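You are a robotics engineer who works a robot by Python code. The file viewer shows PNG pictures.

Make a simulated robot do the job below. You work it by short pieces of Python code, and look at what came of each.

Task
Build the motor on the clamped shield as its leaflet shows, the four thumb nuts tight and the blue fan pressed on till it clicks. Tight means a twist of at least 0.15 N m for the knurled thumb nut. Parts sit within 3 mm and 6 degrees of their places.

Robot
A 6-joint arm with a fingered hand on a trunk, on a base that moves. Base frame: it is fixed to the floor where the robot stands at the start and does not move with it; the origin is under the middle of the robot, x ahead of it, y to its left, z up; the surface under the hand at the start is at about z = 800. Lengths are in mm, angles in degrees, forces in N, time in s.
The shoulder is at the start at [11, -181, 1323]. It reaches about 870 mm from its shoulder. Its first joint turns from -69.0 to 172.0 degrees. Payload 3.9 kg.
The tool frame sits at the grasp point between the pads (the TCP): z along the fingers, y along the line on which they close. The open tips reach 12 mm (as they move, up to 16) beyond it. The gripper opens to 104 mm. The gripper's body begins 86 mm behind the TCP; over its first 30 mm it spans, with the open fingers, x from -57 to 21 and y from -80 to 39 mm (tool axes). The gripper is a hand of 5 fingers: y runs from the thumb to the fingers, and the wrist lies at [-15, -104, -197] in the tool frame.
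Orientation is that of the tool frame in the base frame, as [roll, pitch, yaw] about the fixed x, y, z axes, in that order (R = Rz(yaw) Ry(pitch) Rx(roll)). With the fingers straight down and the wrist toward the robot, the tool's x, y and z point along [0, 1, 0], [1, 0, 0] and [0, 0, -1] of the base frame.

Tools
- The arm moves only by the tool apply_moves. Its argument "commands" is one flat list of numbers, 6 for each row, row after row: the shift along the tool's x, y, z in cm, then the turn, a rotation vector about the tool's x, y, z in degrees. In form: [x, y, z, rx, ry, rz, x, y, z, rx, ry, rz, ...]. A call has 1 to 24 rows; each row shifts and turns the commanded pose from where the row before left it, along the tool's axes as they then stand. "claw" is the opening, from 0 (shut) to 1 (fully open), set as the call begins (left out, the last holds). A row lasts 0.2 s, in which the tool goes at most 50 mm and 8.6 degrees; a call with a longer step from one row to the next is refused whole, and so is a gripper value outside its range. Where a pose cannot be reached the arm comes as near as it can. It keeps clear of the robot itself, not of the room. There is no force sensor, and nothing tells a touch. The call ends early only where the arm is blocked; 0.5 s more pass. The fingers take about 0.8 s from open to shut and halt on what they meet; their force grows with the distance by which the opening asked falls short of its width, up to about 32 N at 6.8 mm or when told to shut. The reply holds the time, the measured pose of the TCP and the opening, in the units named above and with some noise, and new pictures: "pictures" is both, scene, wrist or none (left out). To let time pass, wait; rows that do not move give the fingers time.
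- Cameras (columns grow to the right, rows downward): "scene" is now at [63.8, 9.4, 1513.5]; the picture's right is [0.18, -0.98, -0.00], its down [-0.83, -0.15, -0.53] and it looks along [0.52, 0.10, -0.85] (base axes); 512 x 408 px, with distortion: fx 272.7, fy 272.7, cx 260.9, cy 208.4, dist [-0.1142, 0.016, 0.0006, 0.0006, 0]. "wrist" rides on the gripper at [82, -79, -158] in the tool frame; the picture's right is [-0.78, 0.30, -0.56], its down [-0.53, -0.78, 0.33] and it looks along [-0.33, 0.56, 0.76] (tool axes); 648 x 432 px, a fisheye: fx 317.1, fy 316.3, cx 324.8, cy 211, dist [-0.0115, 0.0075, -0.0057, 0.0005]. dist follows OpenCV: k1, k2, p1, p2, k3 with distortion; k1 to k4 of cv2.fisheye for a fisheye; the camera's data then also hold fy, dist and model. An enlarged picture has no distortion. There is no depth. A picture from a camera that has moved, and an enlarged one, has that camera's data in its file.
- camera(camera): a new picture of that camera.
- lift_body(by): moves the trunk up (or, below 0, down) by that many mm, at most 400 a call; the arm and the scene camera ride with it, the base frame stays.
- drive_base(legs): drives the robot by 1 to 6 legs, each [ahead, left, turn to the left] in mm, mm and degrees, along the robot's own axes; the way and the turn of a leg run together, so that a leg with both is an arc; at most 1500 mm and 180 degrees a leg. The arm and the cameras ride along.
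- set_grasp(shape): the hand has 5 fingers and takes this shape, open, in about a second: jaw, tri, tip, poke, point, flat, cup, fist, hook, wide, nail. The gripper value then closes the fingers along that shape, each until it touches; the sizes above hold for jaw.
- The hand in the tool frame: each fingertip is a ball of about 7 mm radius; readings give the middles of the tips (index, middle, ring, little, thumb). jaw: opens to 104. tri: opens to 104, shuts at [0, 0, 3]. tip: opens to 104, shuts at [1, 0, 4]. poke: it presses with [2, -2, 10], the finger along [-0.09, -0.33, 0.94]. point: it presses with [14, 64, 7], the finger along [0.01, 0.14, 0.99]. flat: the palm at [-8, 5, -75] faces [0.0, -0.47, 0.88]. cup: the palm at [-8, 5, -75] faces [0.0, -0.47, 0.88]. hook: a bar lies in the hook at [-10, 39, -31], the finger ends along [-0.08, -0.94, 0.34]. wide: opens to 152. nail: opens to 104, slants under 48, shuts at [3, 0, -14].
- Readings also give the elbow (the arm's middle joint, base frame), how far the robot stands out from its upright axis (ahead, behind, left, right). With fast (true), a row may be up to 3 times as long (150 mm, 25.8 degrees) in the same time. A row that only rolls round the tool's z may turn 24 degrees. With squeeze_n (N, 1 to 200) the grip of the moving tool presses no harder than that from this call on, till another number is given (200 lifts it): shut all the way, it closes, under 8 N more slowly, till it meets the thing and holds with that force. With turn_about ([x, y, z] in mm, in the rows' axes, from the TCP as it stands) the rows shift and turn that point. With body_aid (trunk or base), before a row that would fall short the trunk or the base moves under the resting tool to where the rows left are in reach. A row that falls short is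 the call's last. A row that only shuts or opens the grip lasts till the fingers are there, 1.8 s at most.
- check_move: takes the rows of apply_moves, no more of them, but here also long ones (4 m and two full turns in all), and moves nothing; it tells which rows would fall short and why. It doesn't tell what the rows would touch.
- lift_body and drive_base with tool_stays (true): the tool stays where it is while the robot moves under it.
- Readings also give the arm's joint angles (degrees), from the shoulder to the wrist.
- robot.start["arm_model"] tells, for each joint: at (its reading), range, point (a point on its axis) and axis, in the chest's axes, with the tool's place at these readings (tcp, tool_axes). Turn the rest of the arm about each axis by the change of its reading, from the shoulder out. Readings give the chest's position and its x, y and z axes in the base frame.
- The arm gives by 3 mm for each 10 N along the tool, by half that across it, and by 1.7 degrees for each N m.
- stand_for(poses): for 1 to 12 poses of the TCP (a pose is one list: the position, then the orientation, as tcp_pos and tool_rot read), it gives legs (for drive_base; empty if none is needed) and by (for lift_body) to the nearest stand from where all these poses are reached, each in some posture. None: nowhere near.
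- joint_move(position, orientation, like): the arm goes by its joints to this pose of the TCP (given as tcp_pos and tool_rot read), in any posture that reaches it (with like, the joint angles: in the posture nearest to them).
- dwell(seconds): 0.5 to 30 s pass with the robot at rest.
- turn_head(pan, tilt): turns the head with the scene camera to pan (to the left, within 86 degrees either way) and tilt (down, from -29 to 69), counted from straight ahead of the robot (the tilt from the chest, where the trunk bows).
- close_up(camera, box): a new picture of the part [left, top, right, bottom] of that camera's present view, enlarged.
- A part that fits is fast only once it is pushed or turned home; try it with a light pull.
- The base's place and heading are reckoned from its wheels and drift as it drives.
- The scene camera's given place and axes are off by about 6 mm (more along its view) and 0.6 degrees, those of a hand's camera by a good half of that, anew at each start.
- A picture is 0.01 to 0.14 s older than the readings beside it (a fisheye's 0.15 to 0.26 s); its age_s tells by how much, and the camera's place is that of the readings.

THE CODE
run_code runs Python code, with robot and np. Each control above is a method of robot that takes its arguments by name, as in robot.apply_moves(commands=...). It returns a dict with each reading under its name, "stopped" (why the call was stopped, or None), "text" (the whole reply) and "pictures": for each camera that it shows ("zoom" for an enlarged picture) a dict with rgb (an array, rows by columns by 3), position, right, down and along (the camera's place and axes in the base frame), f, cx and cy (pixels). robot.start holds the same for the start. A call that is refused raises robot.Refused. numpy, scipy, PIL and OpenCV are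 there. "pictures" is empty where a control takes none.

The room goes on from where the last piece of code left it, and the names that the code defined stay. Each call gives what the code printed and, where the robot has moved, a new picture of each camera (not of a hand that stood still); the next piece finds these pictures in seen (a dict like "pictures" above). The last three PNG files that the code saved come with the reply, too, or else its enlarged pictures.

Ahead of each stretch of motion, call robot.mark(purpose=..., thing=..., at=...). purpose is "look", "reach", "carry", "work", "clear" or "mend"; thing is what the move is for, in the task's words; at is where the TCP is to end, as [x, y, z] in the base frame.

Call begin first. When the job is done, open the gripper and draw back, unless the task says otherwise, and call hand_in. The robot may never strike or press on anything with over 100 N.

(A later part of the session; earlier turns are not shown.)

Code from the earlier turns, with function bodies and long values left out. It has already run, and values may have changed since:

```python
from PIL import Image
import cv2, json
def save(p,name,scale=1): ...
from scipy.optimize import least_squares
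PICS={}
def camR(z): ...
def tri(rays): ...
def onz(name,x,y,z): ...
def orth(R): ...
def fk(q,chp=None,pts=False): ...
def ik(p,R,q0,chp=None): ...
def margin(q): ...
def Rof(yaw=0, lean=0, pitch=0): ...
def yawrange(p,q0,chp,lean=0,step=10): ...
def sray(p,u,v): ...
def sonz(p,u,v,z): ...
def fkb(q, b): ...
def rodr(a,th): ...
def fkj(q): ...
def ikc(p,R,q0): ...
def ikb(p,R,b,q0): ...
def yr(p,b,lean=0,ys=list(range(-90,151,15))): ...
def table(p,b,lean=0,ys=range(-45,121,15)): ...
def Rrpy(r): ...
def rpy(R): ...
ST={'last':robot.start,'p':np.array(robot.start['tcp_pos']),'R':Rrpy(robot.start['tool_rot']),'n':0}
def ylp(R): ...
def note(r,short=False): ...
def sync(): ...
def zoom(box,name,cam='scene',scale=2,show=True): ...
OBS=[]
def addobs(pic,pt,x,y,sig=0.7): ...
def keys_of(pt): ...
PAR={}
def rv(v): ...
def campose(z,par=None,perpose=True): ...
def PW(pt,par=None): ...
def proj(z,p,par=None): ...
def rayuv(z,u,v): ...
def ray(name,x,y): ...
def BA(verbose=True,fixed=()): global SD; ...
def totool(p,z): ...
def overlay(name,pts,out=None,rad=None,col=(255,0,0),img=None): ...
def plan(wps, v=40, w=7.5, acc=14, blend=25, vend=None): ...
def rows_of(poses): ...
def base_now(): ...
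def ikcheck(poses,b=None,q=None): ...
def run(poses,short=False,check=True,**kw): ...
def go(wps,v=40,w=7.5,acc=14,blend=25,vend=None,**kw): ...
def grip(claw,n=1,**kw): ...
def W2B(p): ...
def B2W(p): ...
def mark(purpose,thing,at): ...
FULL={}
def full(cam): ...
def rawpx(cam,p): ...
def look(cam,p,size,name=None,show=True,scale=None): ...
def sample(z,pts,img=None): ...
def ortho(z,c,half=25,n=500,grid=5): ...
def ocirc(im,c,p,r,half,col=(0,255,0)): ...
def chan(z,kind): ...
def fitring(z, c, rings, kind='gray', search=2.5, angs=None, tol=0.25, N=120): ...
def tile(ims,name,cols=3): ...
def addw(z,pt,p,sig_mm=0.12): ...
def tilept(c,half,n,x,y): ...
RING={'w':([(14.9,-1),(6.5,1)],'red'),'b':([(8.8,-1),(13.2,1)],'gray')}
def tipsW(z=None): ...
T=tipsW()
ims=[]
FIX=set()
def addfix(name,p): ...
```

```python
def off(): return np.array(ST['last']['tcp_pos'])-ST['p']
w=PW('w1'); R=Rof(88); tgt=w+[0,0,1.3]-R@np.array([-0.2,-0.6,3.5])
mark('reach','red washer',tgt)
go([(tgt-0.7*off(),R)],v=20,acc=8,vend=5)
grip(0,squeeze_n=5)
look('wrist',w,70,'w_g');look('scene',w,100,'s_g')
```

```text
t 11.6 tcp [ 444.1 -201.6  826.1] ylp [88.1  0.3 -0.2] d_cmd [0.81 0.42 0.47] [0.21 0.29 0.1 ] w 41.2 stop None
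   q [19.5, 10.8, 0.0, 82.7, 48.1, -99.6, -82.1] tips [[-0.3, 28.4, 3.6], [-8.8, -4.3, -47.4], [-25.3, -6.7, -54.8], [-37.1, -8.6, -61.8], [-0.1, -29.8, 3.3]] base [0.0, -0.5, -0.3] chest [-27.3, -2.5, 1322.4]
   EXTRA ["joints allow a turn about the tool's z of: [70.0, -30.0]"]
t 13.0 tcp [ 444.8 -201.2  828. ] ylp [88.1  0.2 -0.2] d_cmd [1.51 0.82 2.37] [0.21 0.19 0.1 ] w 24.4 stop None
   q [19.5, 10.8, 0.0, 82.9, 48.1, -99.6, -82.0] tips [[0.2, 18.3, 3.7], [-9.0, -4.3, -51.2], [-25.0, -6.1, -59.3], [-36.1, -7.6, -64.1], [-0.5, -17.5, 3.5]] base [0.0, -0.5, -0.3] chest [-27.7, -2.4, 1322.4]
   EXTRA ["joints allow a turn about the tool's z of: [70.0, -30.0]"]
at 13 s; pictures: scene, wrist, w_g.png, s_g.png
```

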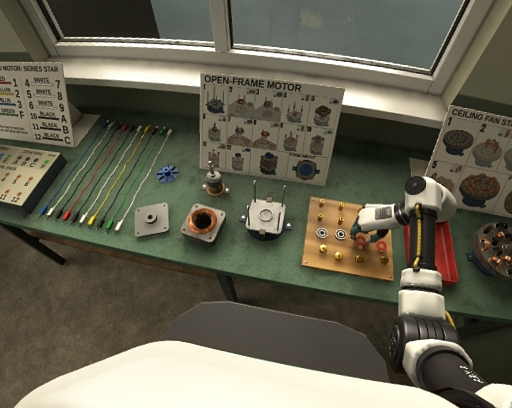

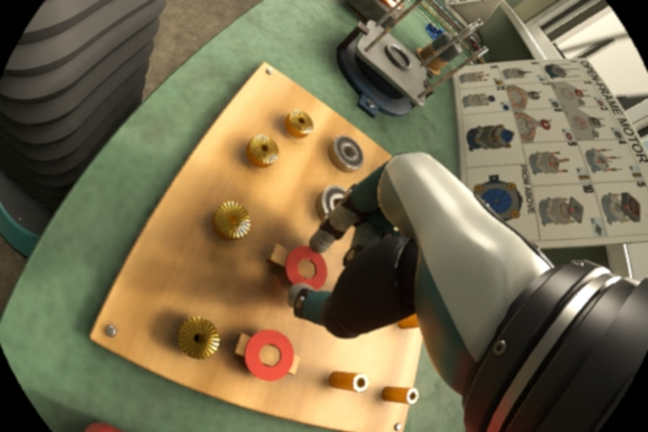

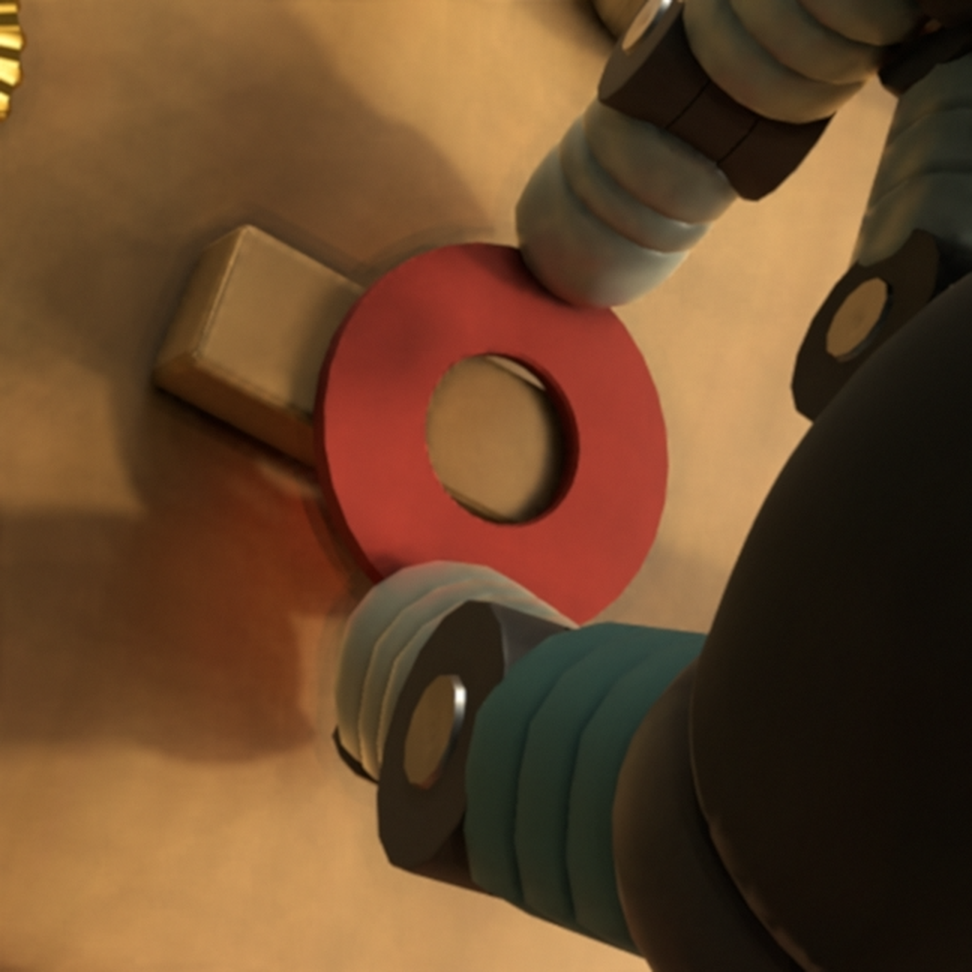

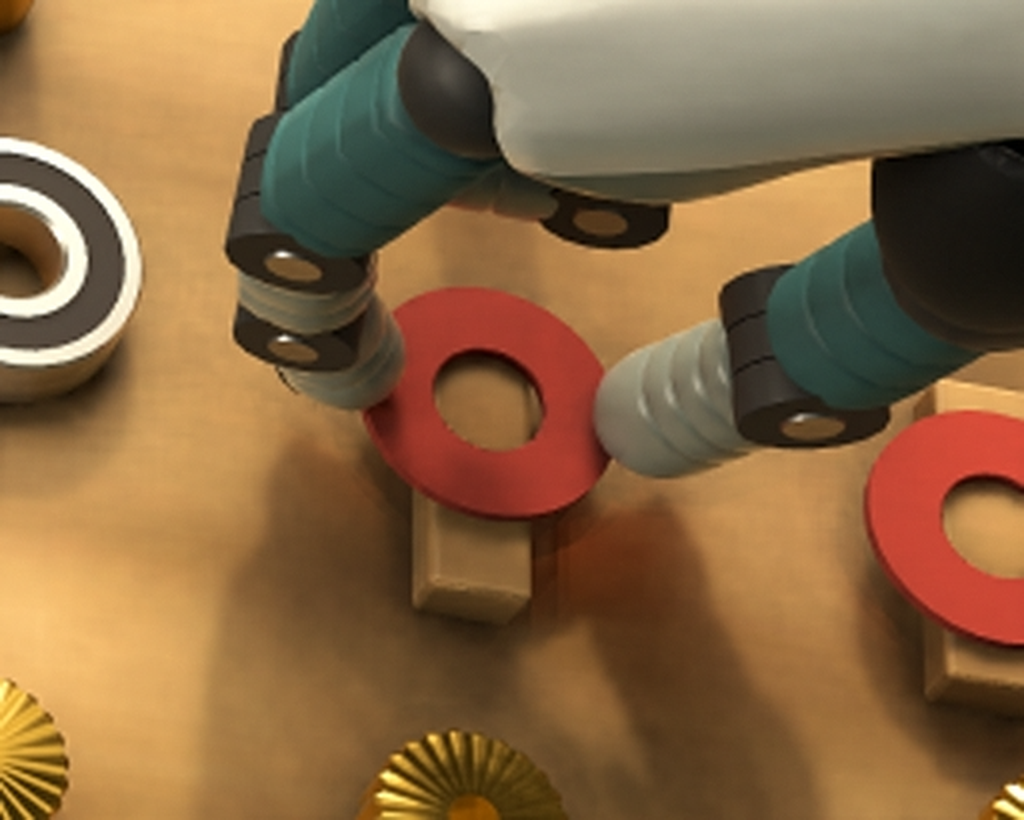

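```python
for n in('w_g','s_g'): PICS[n]['name']=n
cs=[]
for n in('w_g','s_g'):
    c,rs,q=fitring(PICS[n],PW('w1')+[0,2,0],*RING['w'],search=3); print(n,c,rs,q); cs.append((campose(PICS[n])[0],c))
def tri_pts(cs): return tri([(o,(c-o)/np.linalg.norm(c-o)) for o,c in cs])
print(tri_pts(cs)); T=tipsW(); print(T[[0,4]])
a=overlay('w_g',[T[0],T[4]],rad=[7,7]); b=overlay('s_g',[T[0],T[4]],rad=[7,7]); tile([a,b],'t.png',2)
```

```text
w_g [ 443.14 -201.23  820.03] [15.57  6.29] 0.6833333333333333
s_g [ 443.59 -200.81  820.03] [15.57  6.29] 0.7875
(array([ 443.61, -200.95,  819.55]), [0.22, 0.22])
[[ 445.19 -182.89  824.36]
 [ 444.71 -218.69  824.44]]
at 13 s; pictures: none, as the robot has not moved
```

View /workdir/runs/start0/t.png

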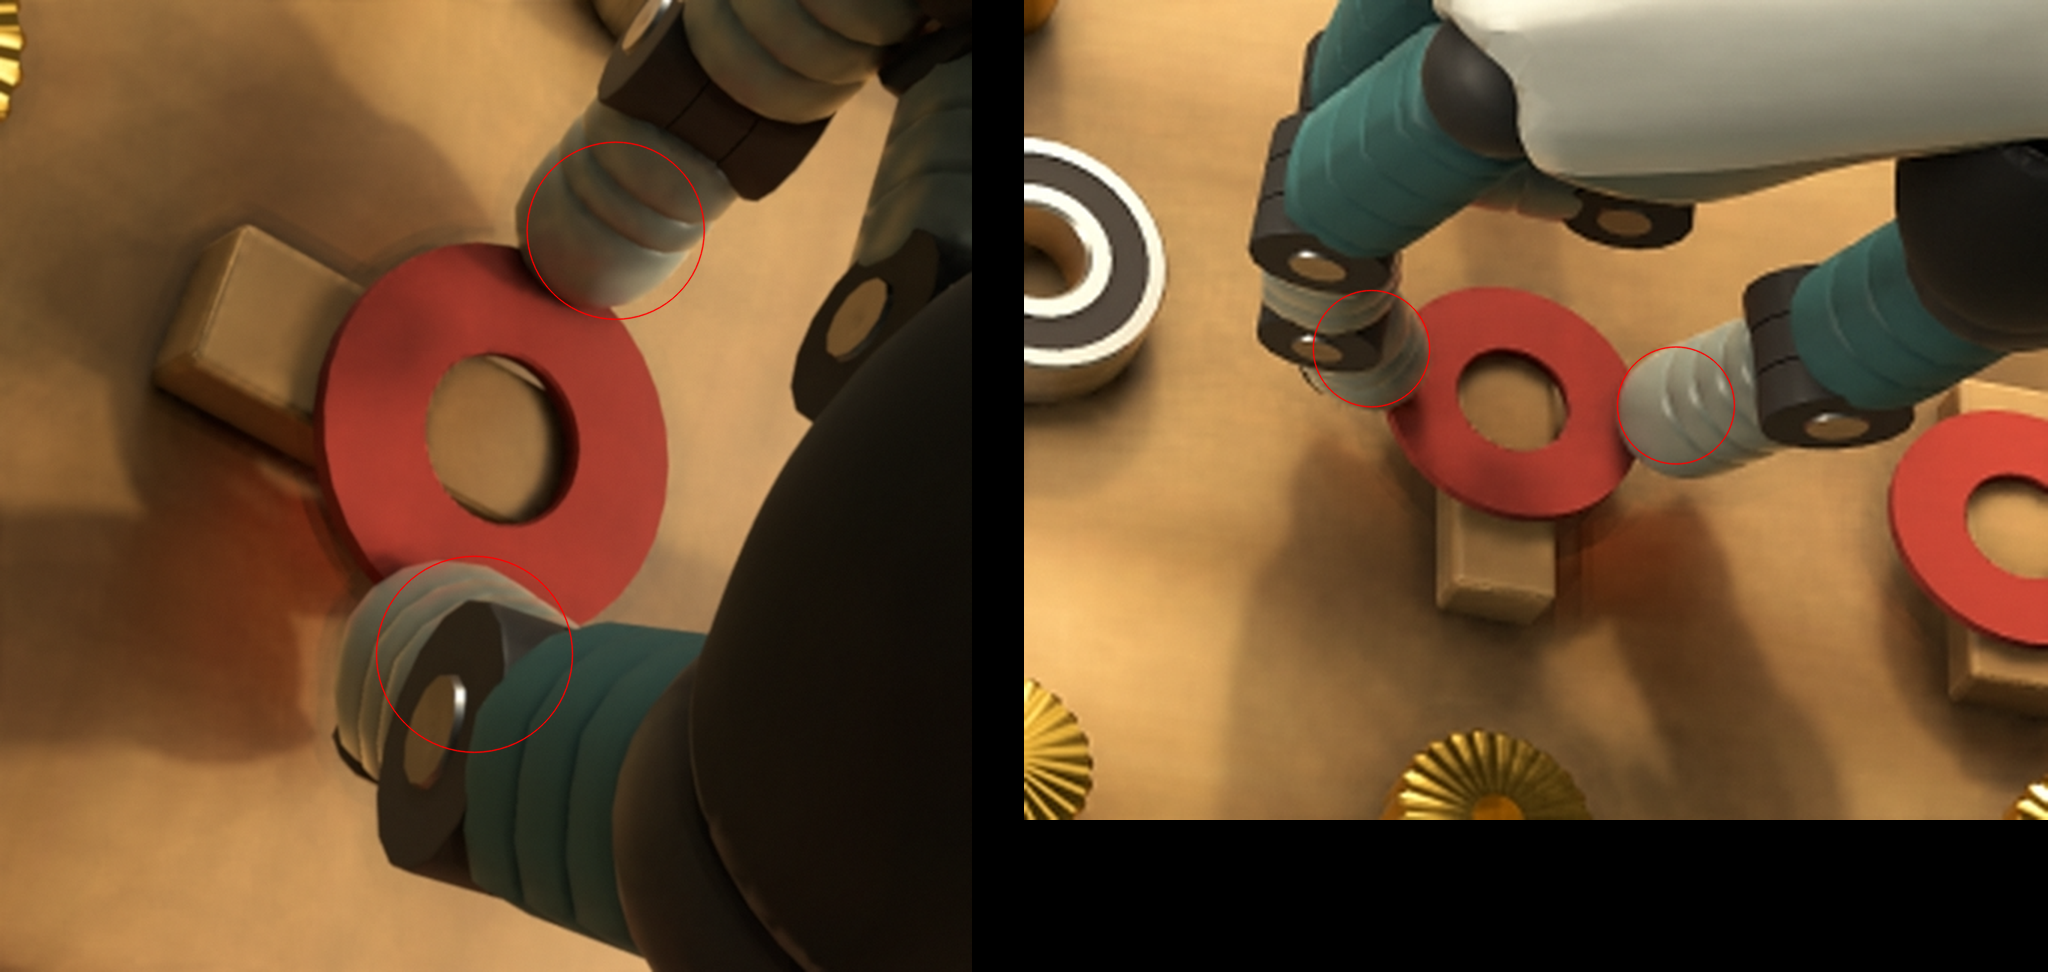

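```python
w=np.array([443.6,-201.0,818.5]); R=Rof(88); tgt=np.array([443.4,-201.2,822.2])
mark('mend','red washer',tgt)
o=np.array([0.8,0.4,0.4])
p0=ST['p'].copy()
run([(p0,R),(p0,R),((p0+tgt-o)/2,R),(tgt-o,R)],claw=0.40)
grip(0,squeeze_n=5)
look('wrist',w,70,'w_g2');look('scene',w,100,'s_g2')
```

```text
t 14.9 tcp [ 443.9 -200.8  822.2] ylp [88.1  0.2 -0.2] d_cmd [1.3 0.8 0.4] [0.21 0.19 0.1 ] w 41.4 stop None
   q [19.4, 10.6, 0.0, 82.3, 47.8, -99.0, -82.6] tips [[0.0, 27.3, 3.5], [-9.8, -4.3, -47.0], [-24.9, -7.1, -56.6], [-37.2, -8.4, -61.3], [-0.3, -29.0, 3.0]] base [0.0, -0.5, -0.3] chest [-27.4, -2.4, 1322.4]
   EXTRA ["joints allow a turn about the tool's z of: [70.0, -30.0]"]
t 15.6 tcp [ 443.5 -201.3  822.7] ylp [88.1  0.2 -0.2] d_cmd [0.9 0.3 0.9] [0.21 0.19 0.1 ] w 26.2 stop None
   q [19.3, 10.7, 0.0, 82.3, 47.9, -99.1, -82.5] tips [[-0.2, 21.2, 3.5], [-9.8, -4.3, -47.0], [-24.9, -7.1, -56.6], [-37.2, -8.4, -61.3], [-0.1, -21.5, 2.5]] base [0.0, -0.5, -0.3] chest [-27.8, -2.4, 1322.4]
   EXTRA ["joints allow a turn about the tool's z of: [70.0, -30.0]"]
at 16 s; pictures: scene, wrist, w_g2.png, s_g2.png
```

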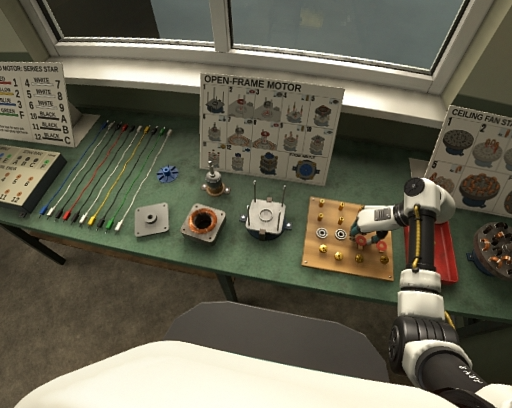

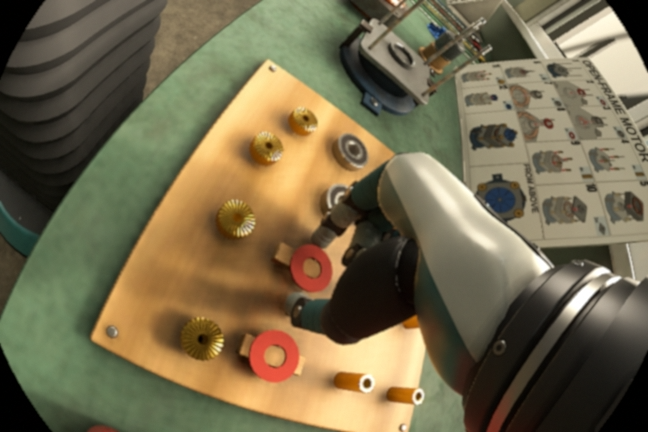

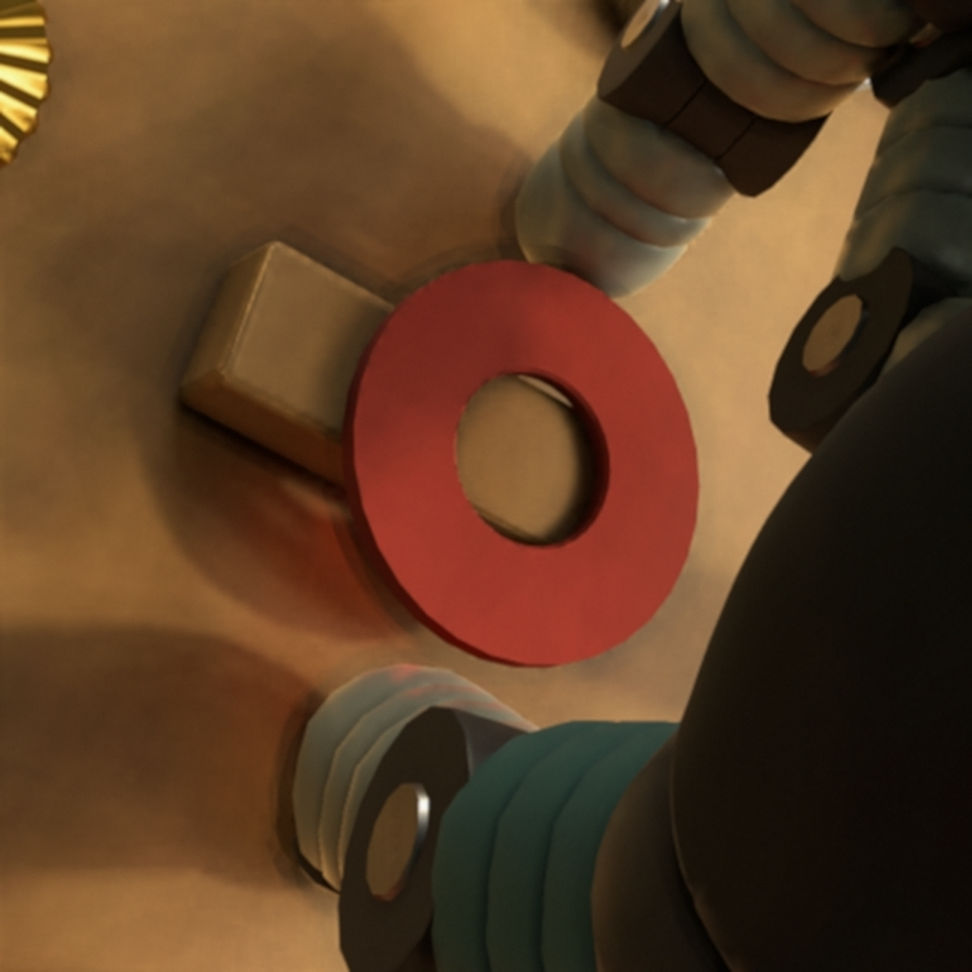

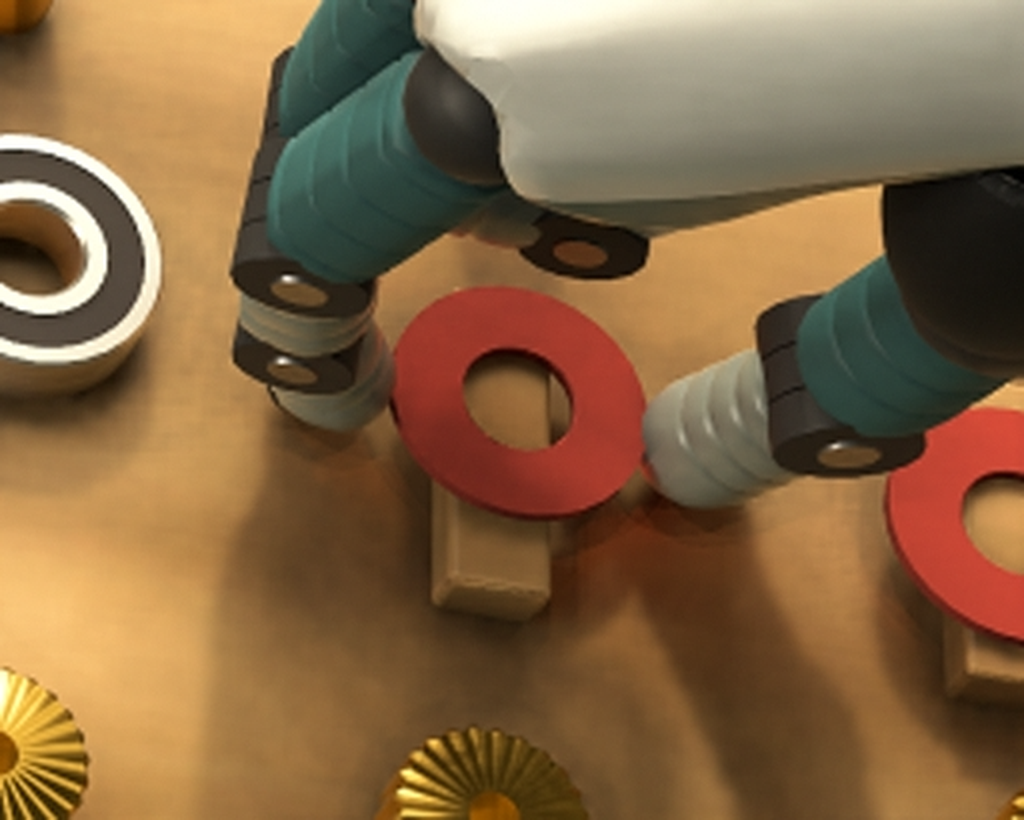

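```python
FULL.clear()
z=look('wrist',w,70,'w_g2');z2=look('scene',w,100,'s_g2'); print(z['age_s'],z['position'],z2['age_s'])
print(robot.camera(camera='wrist')['text'])
```

```text
0.225 [ 360.  -277.   982.9] 0.031
taken
at 16 s; pictures: w_g2.png, s_g2.png
```

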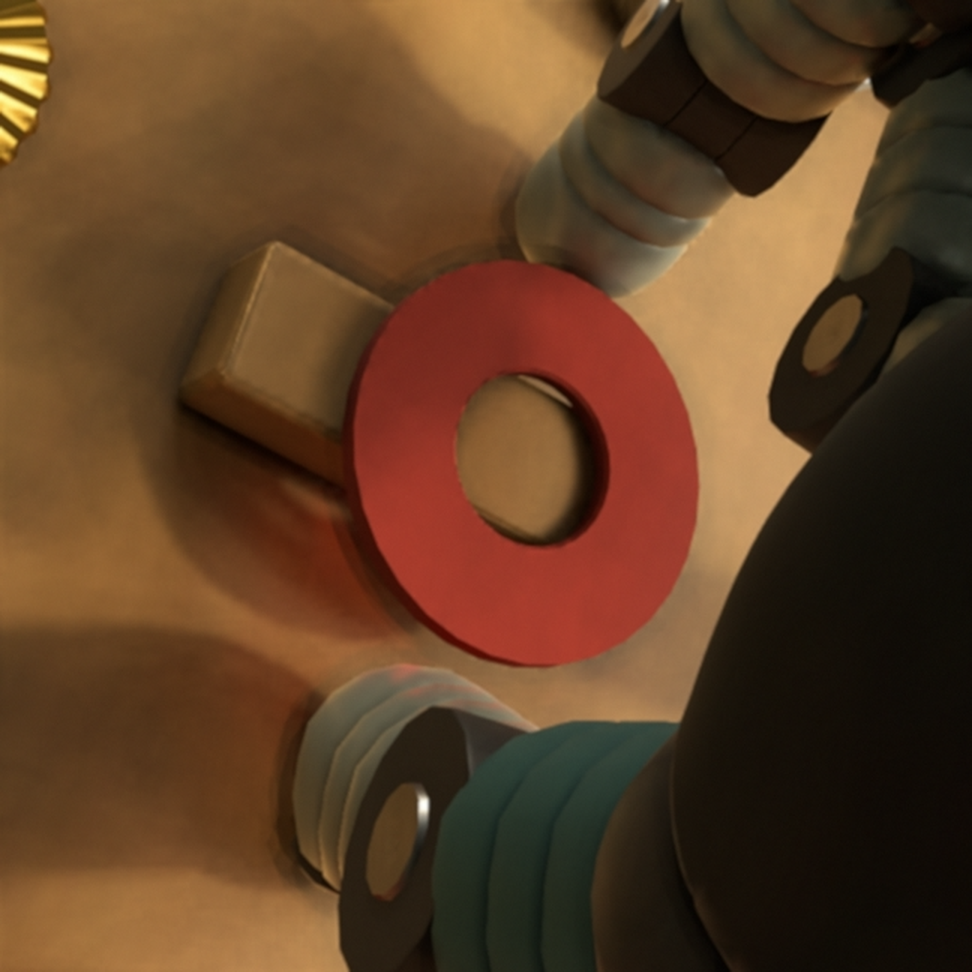

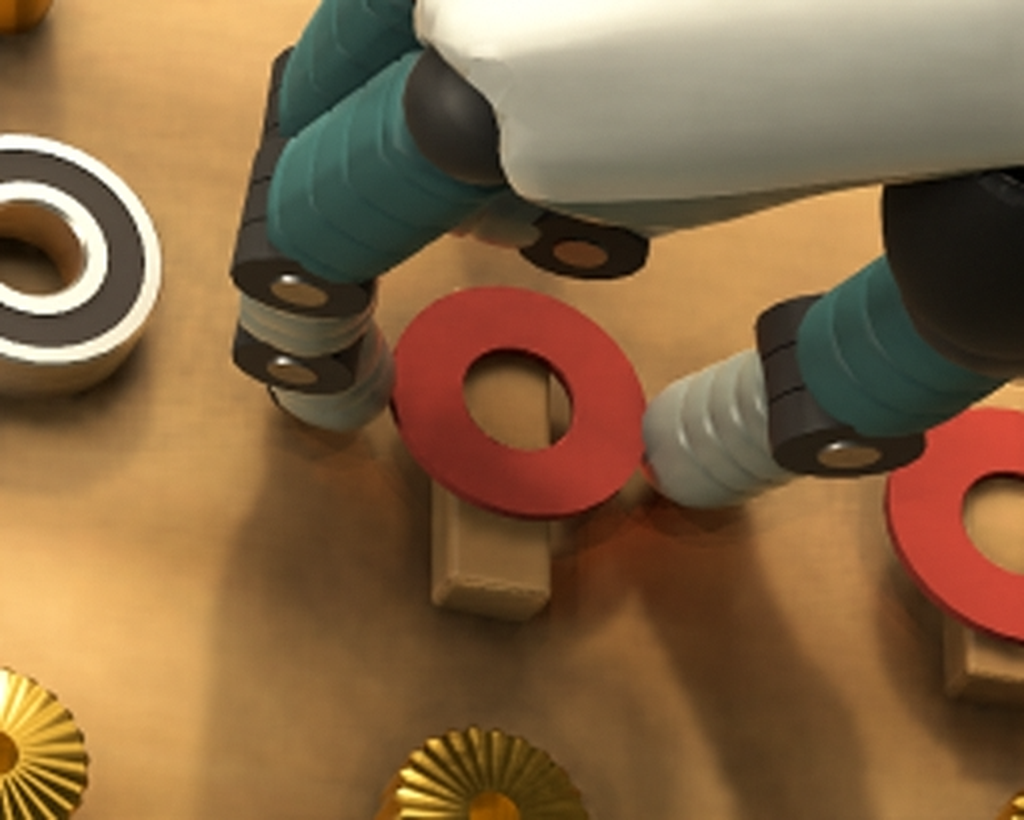

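```python
p0=ST['p'].copy()
mark('carry','red washer',[458,74,866])
go([(p0+[0,0,25],Rof(88)),(np.array([455,-195,985]),Rof(73))],v=30,acc=6,vend=10,blend=15)
T=tipsW(); c=(T[0]+T[4])/2
look('wrist',c,70,'w_g3');look('scene',c,100,'s_g3')
```

```text
t 17.9 tcp [ 455.4 -195.8  984.2] ylp [73.  -0.1 -0.1] d_cmd [ 0.4 -0.8 -0.8] [ 0.07 -0.12  0.  ] w 24.6 stop None
   q [22.2, 15.3, 0.0, 108.8, 54.3, -109.1, -48.3] tips [[0.0, 18.8, 4.1], [-7.6, -3.3, -56.9], [-25.9, -5.6, -64.1], [-36.4, -6.1, -69.3], [-0.4, -20.8, 3.5]] base [0.0, -0.5, -0.3] chest [-27.3, -2.6, 1322.4]
   EXTRA ["joints allow a turn about the tool's z of: [70.0, -10.0]"]
at 18 s; pictures: scene, wrist, w_g3.png, s_g3.png
```

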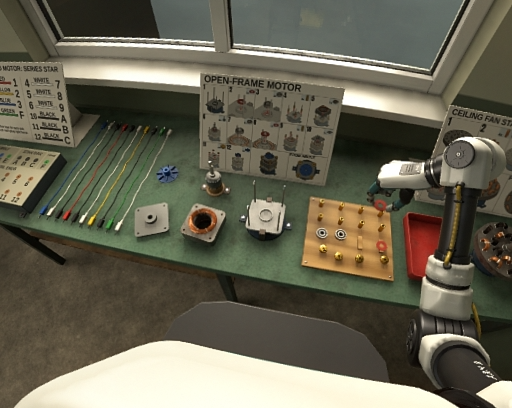

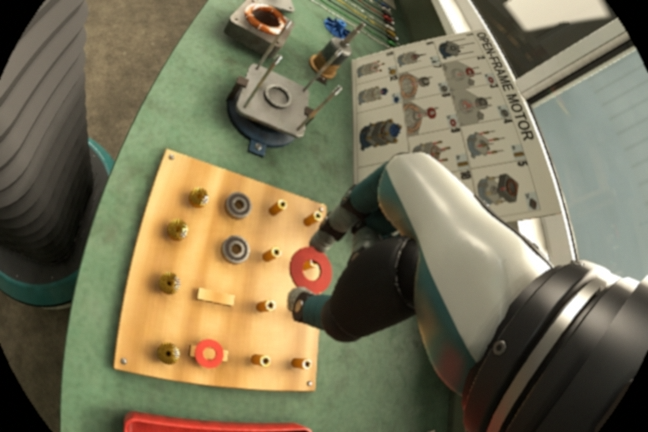

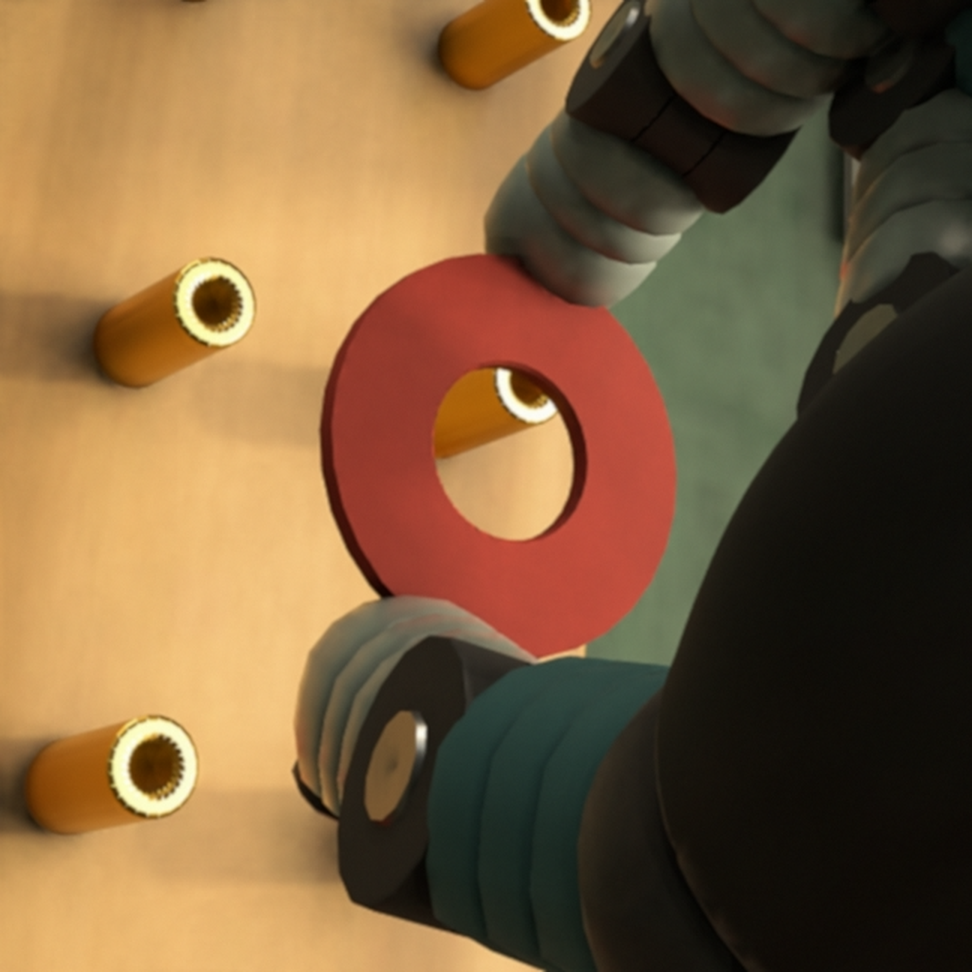

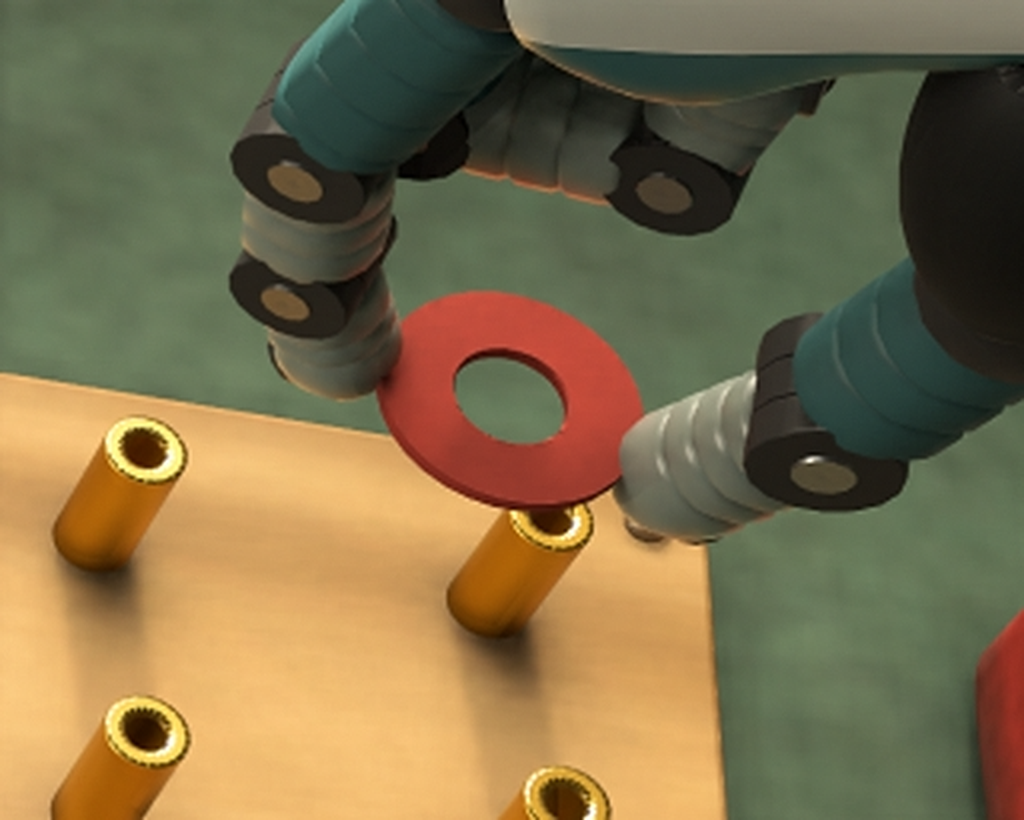

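```python
_chan0=chan
def chan(z,kind):
    im=z['rgb'].astype(np.float32)
    if kind=='rg': return im[...,0]-im[...,1]-0.7*np.abs(im[...,1]-im[...,2])
    return _chan0(z,kind)
def basis(t):  # tilt (deg about x, y) -> rotation
    return rv([t[0],t[1],0])
def edges(z,c,t,r,sg,kind,win,N=120,dz=0,angs=None):
    img=z.setdefault('_ch',{}).get(kind)
    if img is None: img=z['_ch'][kind]=cv2.GaussianBlur(chan(z,kind),(0,0),0.8)
    B=basis(t); th=np.linspace(0,2*np.pi,N,endpoint=False) if angs is None else np.radians(angs)
    D=np.cos(th)[:,None]*B[:,0]+np.sin(th)[:,None]*B[:,1]; cc=c+dz*B[:,2]
    rr=r+np.arange(-win,win+.001,0.05); G=sample(z,cc+D*(rr[:,None,None]+.15),img)-sample(z,cc+D*(rr[:,None,None]-.15),img)
    G=np.abs(G) if sg==0 else sg*G
    k=G.argmax(0);gm=G.max(0); ok=(k>0)&(k<len(rr)-1)&(gm>0.3*np.percentile(gm,75))&(gm>0)
    o=campose(z)[0]; d=(cc+D*rr[k][:,None])[ok]-o
    return o,d/np.linalg.norm(d,axis=1)[:,None]
def fit3d(views,c,rings,kind,t=(0,0),tilt=True,wins=(1.5,0.8,0.5),fixz=False,freer=True):
    x=np.r_[c,t,[r[0] for r in rings]].astype(float); x0=x.copy()
    for win in wins:
        E=[(j,)+edges(z,x[:3],x[3:5],x[5+j],rg[1],kind,win,dz=rg[2] if len(rg)>2 else 0) for z in views for j,rg in enumerate(rings)]
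        def f(x):
            n=basis(x[3:5])[:,2]; out=[]
            for j,o,d in E:
                cc=x[:3]+n*(rings[j][2] if len(rings[j])>2 else 0)
                p=o+d*(((cc-o)@n)/(d@n))[:,None]; out.append(np.linalg.norm(p-cc,axis=1)-x[5+j])
            return np.concatenate(out)
        def g(x): return np.r_[f(x),np.repeat((x[3:5]-x0[3:5])*(0.001 if tilt else 0.3),1 if tilt else 200),np.repeat((x[5:]-x0[5:])*(0.02 if freer else 1),1 if freer else 100),np.repeat((x[2]-x0[2])*(1 if fixz else 0.001),200 if fixz else 1)]
        x=least_squares(g,x,loss='cauchy',f_scale=0.12).x
    return x[:3],x[3:5],x[5:],round(float((np.abs(f(x))<0.2).sum()/(120*len(E))),2)
def drawc(z,circs,img=None):
    s=z['scale']; im=np.array(Image.fromarray(z['rgb']).resize((int(z['rgb'].shape[1]*s),int(z['rgb'].shape[0]*s)),Image.LANCZOS)) if img is None else img
    th=np.linspace(0,2*np.pi,48)
    for cc in circs:
        c,r=cc[0],cc[1]; B=basis(cc[2]) if len(cc)>2 else np.eye(3); col=cc[3] if len(cc)>3 else (0,255,0)
        u=(proj(z,c+r*(np.cos(th)[:,None]*B[:,0]+np.sin(th)[:,None]*B[:,1]))+.5)*s-.5
        cv2.polylines(im,[np.round(u*16).astype(np.int32)],True,col,1,cv2.LINE_AA,4)
    return im
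def intool(p):
    r=ST['last']; return Rrpy(r['tool_rot']).T@(W2B(p)-np.array(r['tcp_pos']))
def fromtool(t):
    r=ST['last']; return B2W(np.array(r['tcp_pos'])+Rrpy(r['tool_rot'])@np.asarray(t,float))
WR=[(15.0,-1),(6.5,1)]
V=[PICS['w_g3'],PICS['s_g3']]
c0=tri_pts([(campose(z)[0],fitring(z,c,WR,'rg')[0]) for z in V]); print(c0)
cw,tw,rs,q=fit3d(V,c0[0],WR,'rg'); print(cw,tw,rs,q,intool(cw))
HOLD=intool(cw)
mark('carry','red washer',[458,74,985])
r=robot.drive_base(legs=[[12,270,5]]); ST['stand']=1; note(r)
```

```text
(array([ 455.21, -196.61,  983.29]), [0.24, 0.24])
[ 455.38 -196.41  982.61] [-2.56 -2.62] [15.23  6.65] 0.53 [-0.16 -0.59  1.59]
t 20.3 tcp [470.5 118.9 985.1] ylp [78.  -0.1 -0.1] d_cmd [ 15.5 313.9   0.1] [ 0.07 -0.12  5.  ] w 24.6 stop None
   q [22.3, 15.1, 0.0, 108.6, 54.2, -109.2, -48.5] tips [[0.0, 18.8, 4.1], [-7.6, -3.3, -56.9], [-25.9, -5.6, -64.1], [-36.4, -6.1, -69.3], [-0.4, -20.8, 3.5]] base [-4.8, 274.1, 4.8] chest [-28.3, 268.9, 1322.4]
at 20 s; pictures: scene, wrist
```

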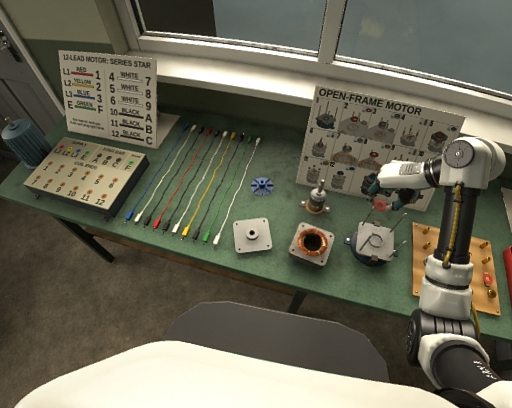

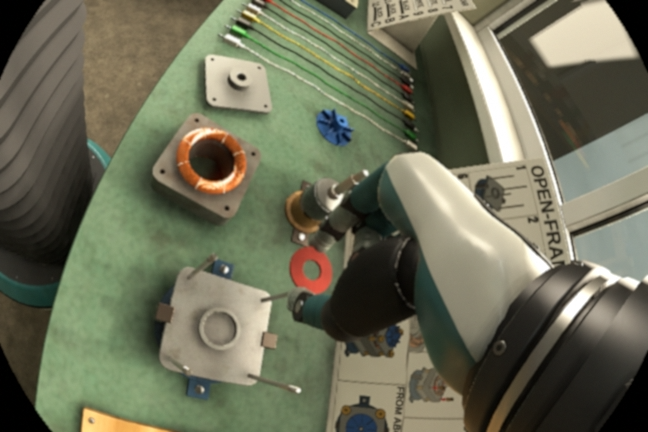

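```python
sync()
mark('look','clamped shield',ST['p'])
note(robot.turn_head(pan=-22,tilt=58))
look('wrist',PW('seat')+[0,0,35],190,'w_b8');look('scene',PW('seat')+[0,0,35],190,'s_b8')
look('wrist',[405,245,840],170,'w_st8')
```

```text
t 21.7 tcp [469.8 116.7 985.7] ylp [78.  -0.1 -0.2] d_cmd [-0.7 -2.2  0.6] [ 0.1  -0.02  0.  ] w 24.6 stop None
   q [22.3, 15.1, 0.0, 108.6, 54.2, -109.2, -48.5] tips [[0.0, 18.8, 4.1], [-7.6, -3.3, -56.9], [-25.9, -5.6, -64.1], [-36.4, -6.1, -69.3], [-0.4, -20.8, 3.5]] base [-4.8, 274.0, 4.8] chest [-29.2, 267.2, 1321.8]
at 22 s; pictures: scene, wrist, w_b8.png, s_b8.png, w_st8.png
```

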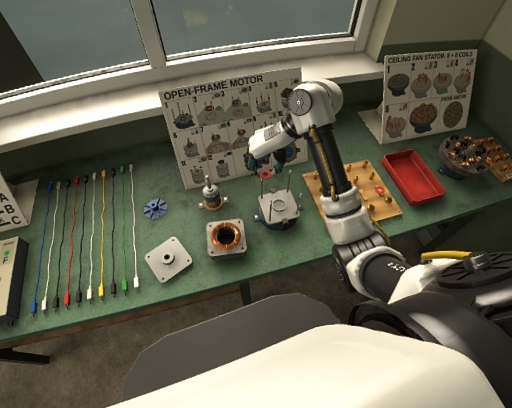

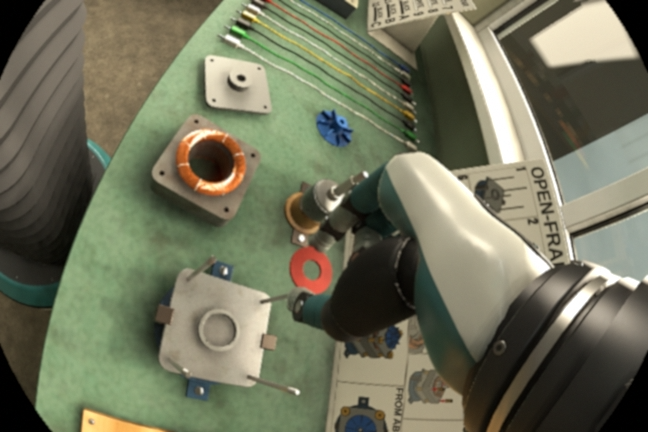

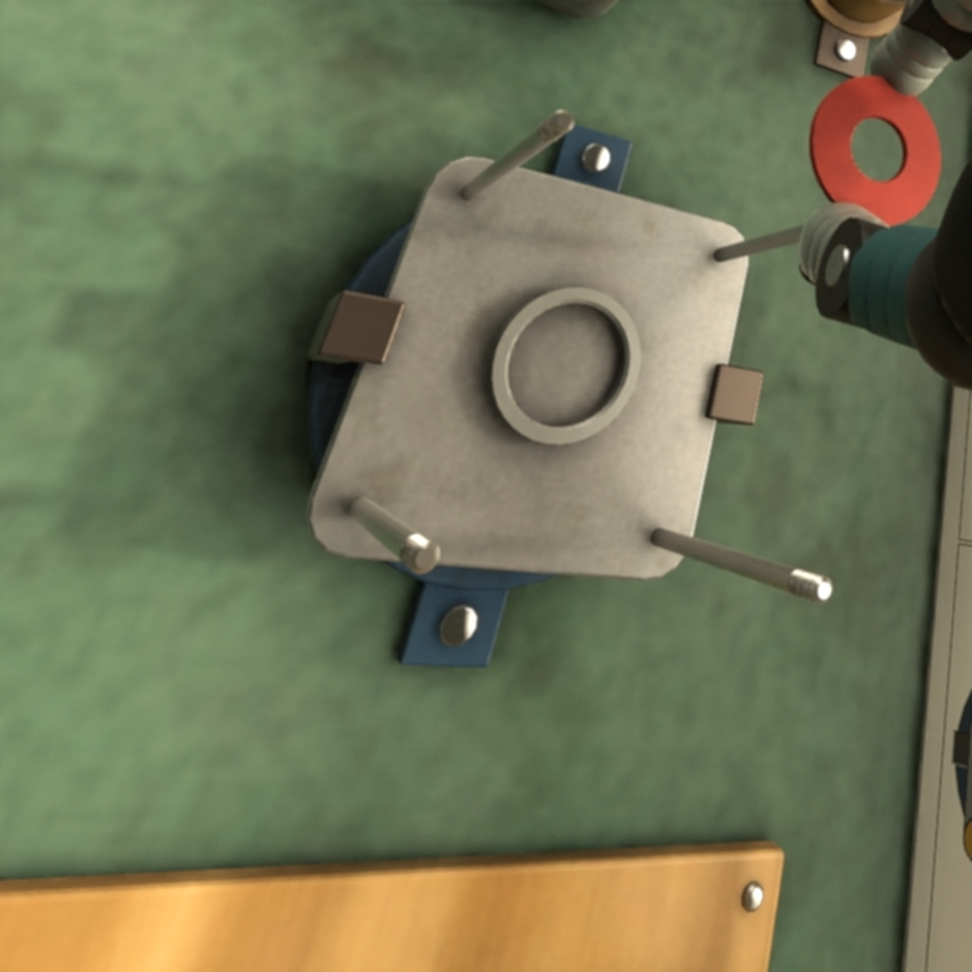

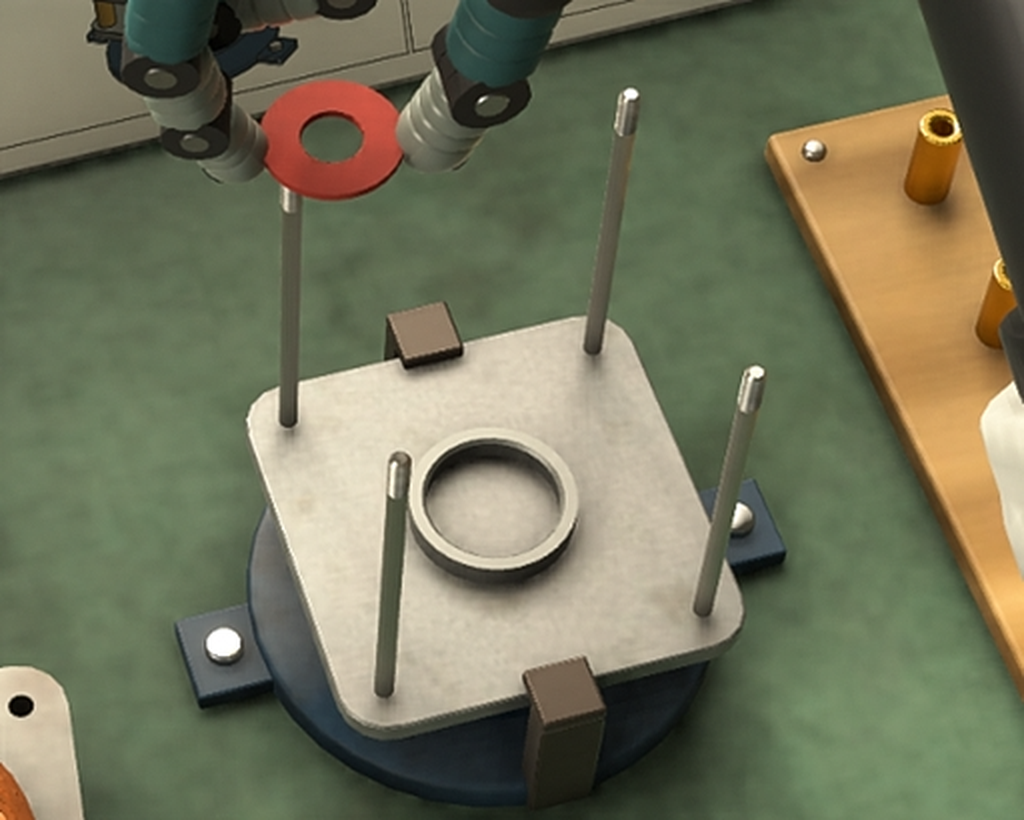

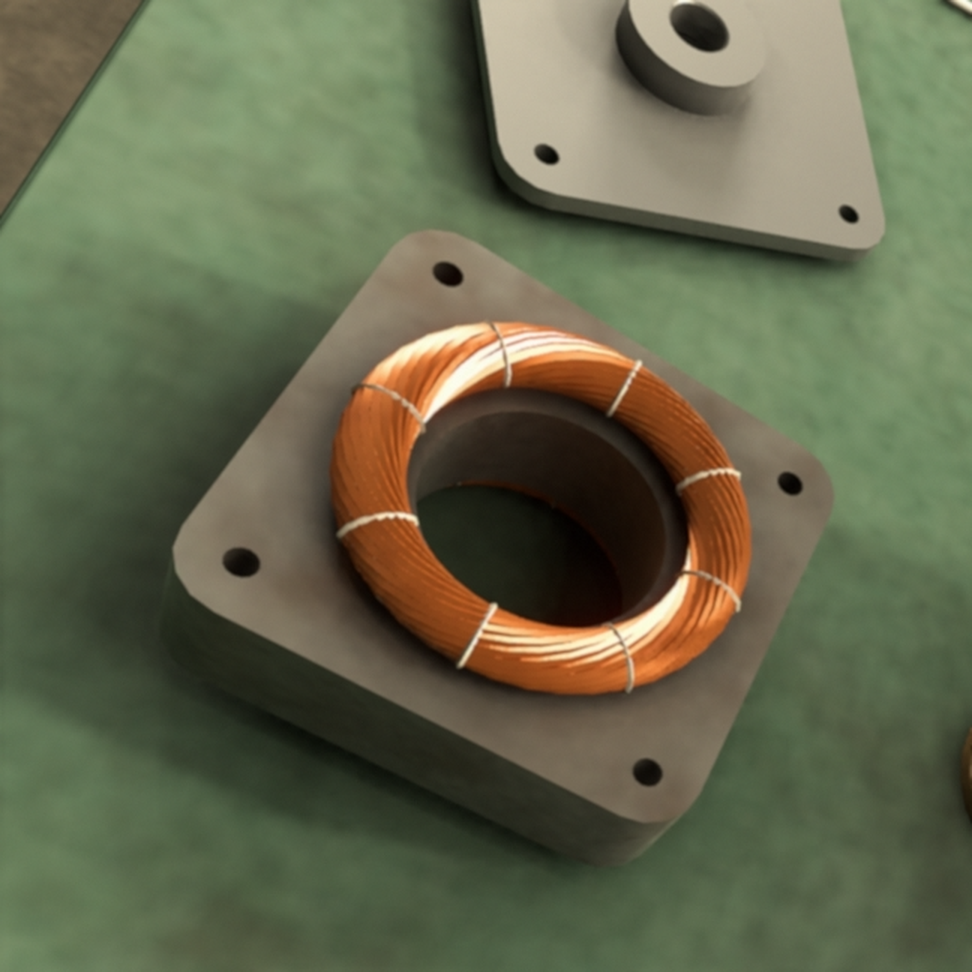

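```python
for k,z in PICS.items(): z['name']=k
for k,x,y in [('rodNL_top',563,120),('rodNR_top',423,556),('rodFR_top',823,590),('rodNL_b',467,192),('rodFL_b',720,255),('rodFR_b',659,537),('rodNR_b',359,507)]: addobs('w_b8',k,x,y,1.2)
for k,x,y in [('seat',566,365),('screwL',597,156),('screwR',459,624),('bscrew1',753,896)]: addobs('w_b8',k,x,y,0.8)
for k,x,y in [('rodFR_top',630,93),('rodNR_top',756,373),('rodNL_top',400,458),('rodFL_b',288,421),('rodFR_b',593,348),('rodNR_b',703,610),('rodNL_b',383,691)]: addobs('s_b8',k,x,y,1.2)
for k,x,y in [('seat',494,499),('screwL',224,644),('bscrew1',814,149),('sp1',940,124),('sthFR',21,706)]: addobs('s_b8',k,x,y,0.7)
addobs('s_base','screwL',219,508)
for k,x,y in [('sthNL',448,273),('sthNR',241,562),('sthFR',647,772),('sthFL',790,483),('shhNR',546,153),('shhFR',849,213)]: addobs('w_st8',k,x,y)
for k,x,y in [('sthFL',449,225),('sthFR',750,316),('sthNR',611,600),('sthNL',295,498)]: addobs('s_stator',k,x,y)
for k,x,y in [('shhFL',332,297),('shhFR',641,241),('shhNR',652,499),('shhNL',327,561)]: addobs('s_shield',k,x,y)
addobs('s_shield','hub',474,372);addobs('w_st8','hub',699,27)
OBS[:]=[(o[0],o[1],o[2],o[3],o[4]*2) if o[3].startswith('fix') else o for o in OBS]
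BA(True,FIX)
```

```text
BA rms 0.46 worst [('w1_bb', 'w2', np.float64(1.6)), ('w1_ba', 'sp1', np.float64(1.6)), ('w_b8', 'seat', np.float64(1.6)), ('w3_32', 'fix_i3', np.float64(1.4))]
   m:scene [-4.22  1.59  9.55  0.45 -0.02 -0.8 ] +- [1.77 1.51 2.04 0.1  0.14 0.15]
   m:wrist [ 4.97  0.23 -0.95 -0.06  0.09  0.23] +- [0.75 0.76 1.17 0.12 0.1  0.15]
   p:scene:0 [-0.03  0.05  0.    0.    0.    0.01] +- [0.29 0.29 0.29 0.04 0.04 0.04]
   p:scene:10 [-0.   -0.03 -0.03 -0.    0.01 -0.01] +- [0.3  0.29 0.29 0.04 0.04 0.05]
   p:scene:3 [ 0.02 -0.    0.01 -0.   -0.01  0.  ] +- [0.29 0.29 0.3  0.04 0.04 0.05]
   p:wrist:0 [ 0.2  -0.01  0.28 -0.03 -0.11  0.02] +- [0.33 0.33 0.29 0.09 0.08 0.07]
   p:wrist:1 [ 0.14 -0.12 -0.6  -0.08  0.02 -0.02] +- [0.27 0.27 0.27 0.08 0.09 0.07]
   p:wrist:10 [ 0.    0.04  0.05  0.05 -0.    0.02] +- [0.34 0.34 0.31 0.09 0.1  0.09]
   p:wrist:3 [-0.14 -0.19  0.31  0.03  0.03 -0.01] +- [0.29 0.29 0.3  0.09 0.11 0.07]
   s:1 [ 1.23 -2.04 -0.1 ] +- [0.93 0.76 0.1 ]
   xy:brg1 [446.02 -90.  ] +- [0.58 0.5 ]
   xy:brg2 [ 452.09 -143.07] +- [0.54 0.45]
   xy:bscrew1 [562.91 -55.19] +- [0.81 0.69]
   xy:bscrew2 [353.54 -54.7 ] +- [0.67 0.61]
   xy:bscrew3 [ 353.04 -284.5 ] +- [0.63 0.59]
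   xy:bscrew4 [ 562.63 -284.83] +- [0.88 0.71]
   xy:hub [396.86 409.46] +- [1.9  1.86]
   xy:n1 [397.68 -97.22] +- [0.58 0.51]
   xy:n2 [ 383.52 -140.21] +- [0.53 0.48]
   xy:n3 [ 387.03 -197.28] +- [0.52 0.46]
   xy:n4 [ 396.49 -266.83] +- [0.57 0.49]
   xy:rodFL [498.5  114.39] +- [1.06 0.89]
   xy:rodFR [498.28  34.57] +- [0.86 0.72]
   xy:rodNL [418.8  114.54] +- [1.03 0.86]
   xy:rodNR [418.42  34.84] +- [0.82 0.68]
   xy:screwL [458.67 142.63] +- [1.19 0.93]
   xy:screwR [458.35   6.94] +- [0.8  0.65]
   xy:seat [457.93  74.38] +- [0.94 0.77]
   xy:shhFL [416.58 462.14] +- [2.11 2.04]
   xy:shhFR [449.28 389.13] +- [1.87 1.77]
   xy:shhNL [343.69 429.5 ] +- [2.   1.88]
   xy:shhNR [376.21 356.66] +- [1.75 1.63]
   xy:sp1 [543.37 -80.2 ] +- [0.73 0.62]
   xy:sp2 [ 543.1  -139.87] +- [0.67 0.59]
   xy:sp3 [ 542.69 -200.12] +- [0.7  0.63]
   xy:sp5 [493.42 -79.84] +- [0.67 0.56]
   xy:sp6 [ 493.2  -139.91] +- [0.6  0.51]
   xy:sp7 [ 493.09 -199.73] +- [0.58 0.5 ]
   xy:sp8 [ 493.   -259.77] +- [0.64 0.52]
   xy:sthFL [447.86 277.03] +- [1.5  1.28]
   xy:sthFR [437.08 197.89] +- [1.27 1.05]
   xy:sthNL [368.81 288.06] +- [1.53 1.3 ]
   xy:sthNR [358.   208.71] +- [1.31 1.09]
   xy:w1 [ 443.05 -202.38] +- [0.51 0.43]
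   xy:w2 [ 438.15 -259.73] +- [0.55 0.46]
   z:brg [821.37] +- [1.27]
   z:bscrew [813.] +- [1.33]
   z:hub [825.16] +- [1.79]
   z:nut [824.21] +- [1.27]
   z:rod_b [841.89] +- [1.32]
   z:rod_top [939.81] +- [1.27]
   z:screwL [810.49] +- [1.69]
   z:screwR [810.18] +- [1.38]
   z:seat [848.78] +- [1.32]
   z:shh [813.86] +- [1.73]
   z:sp [837.5] +- [1.29]
   z:sth [843.75] +- [1.45]
   z:wash [820.44] +- [1.27]
at 22 s; pictures: none, as the robot has not moved
```

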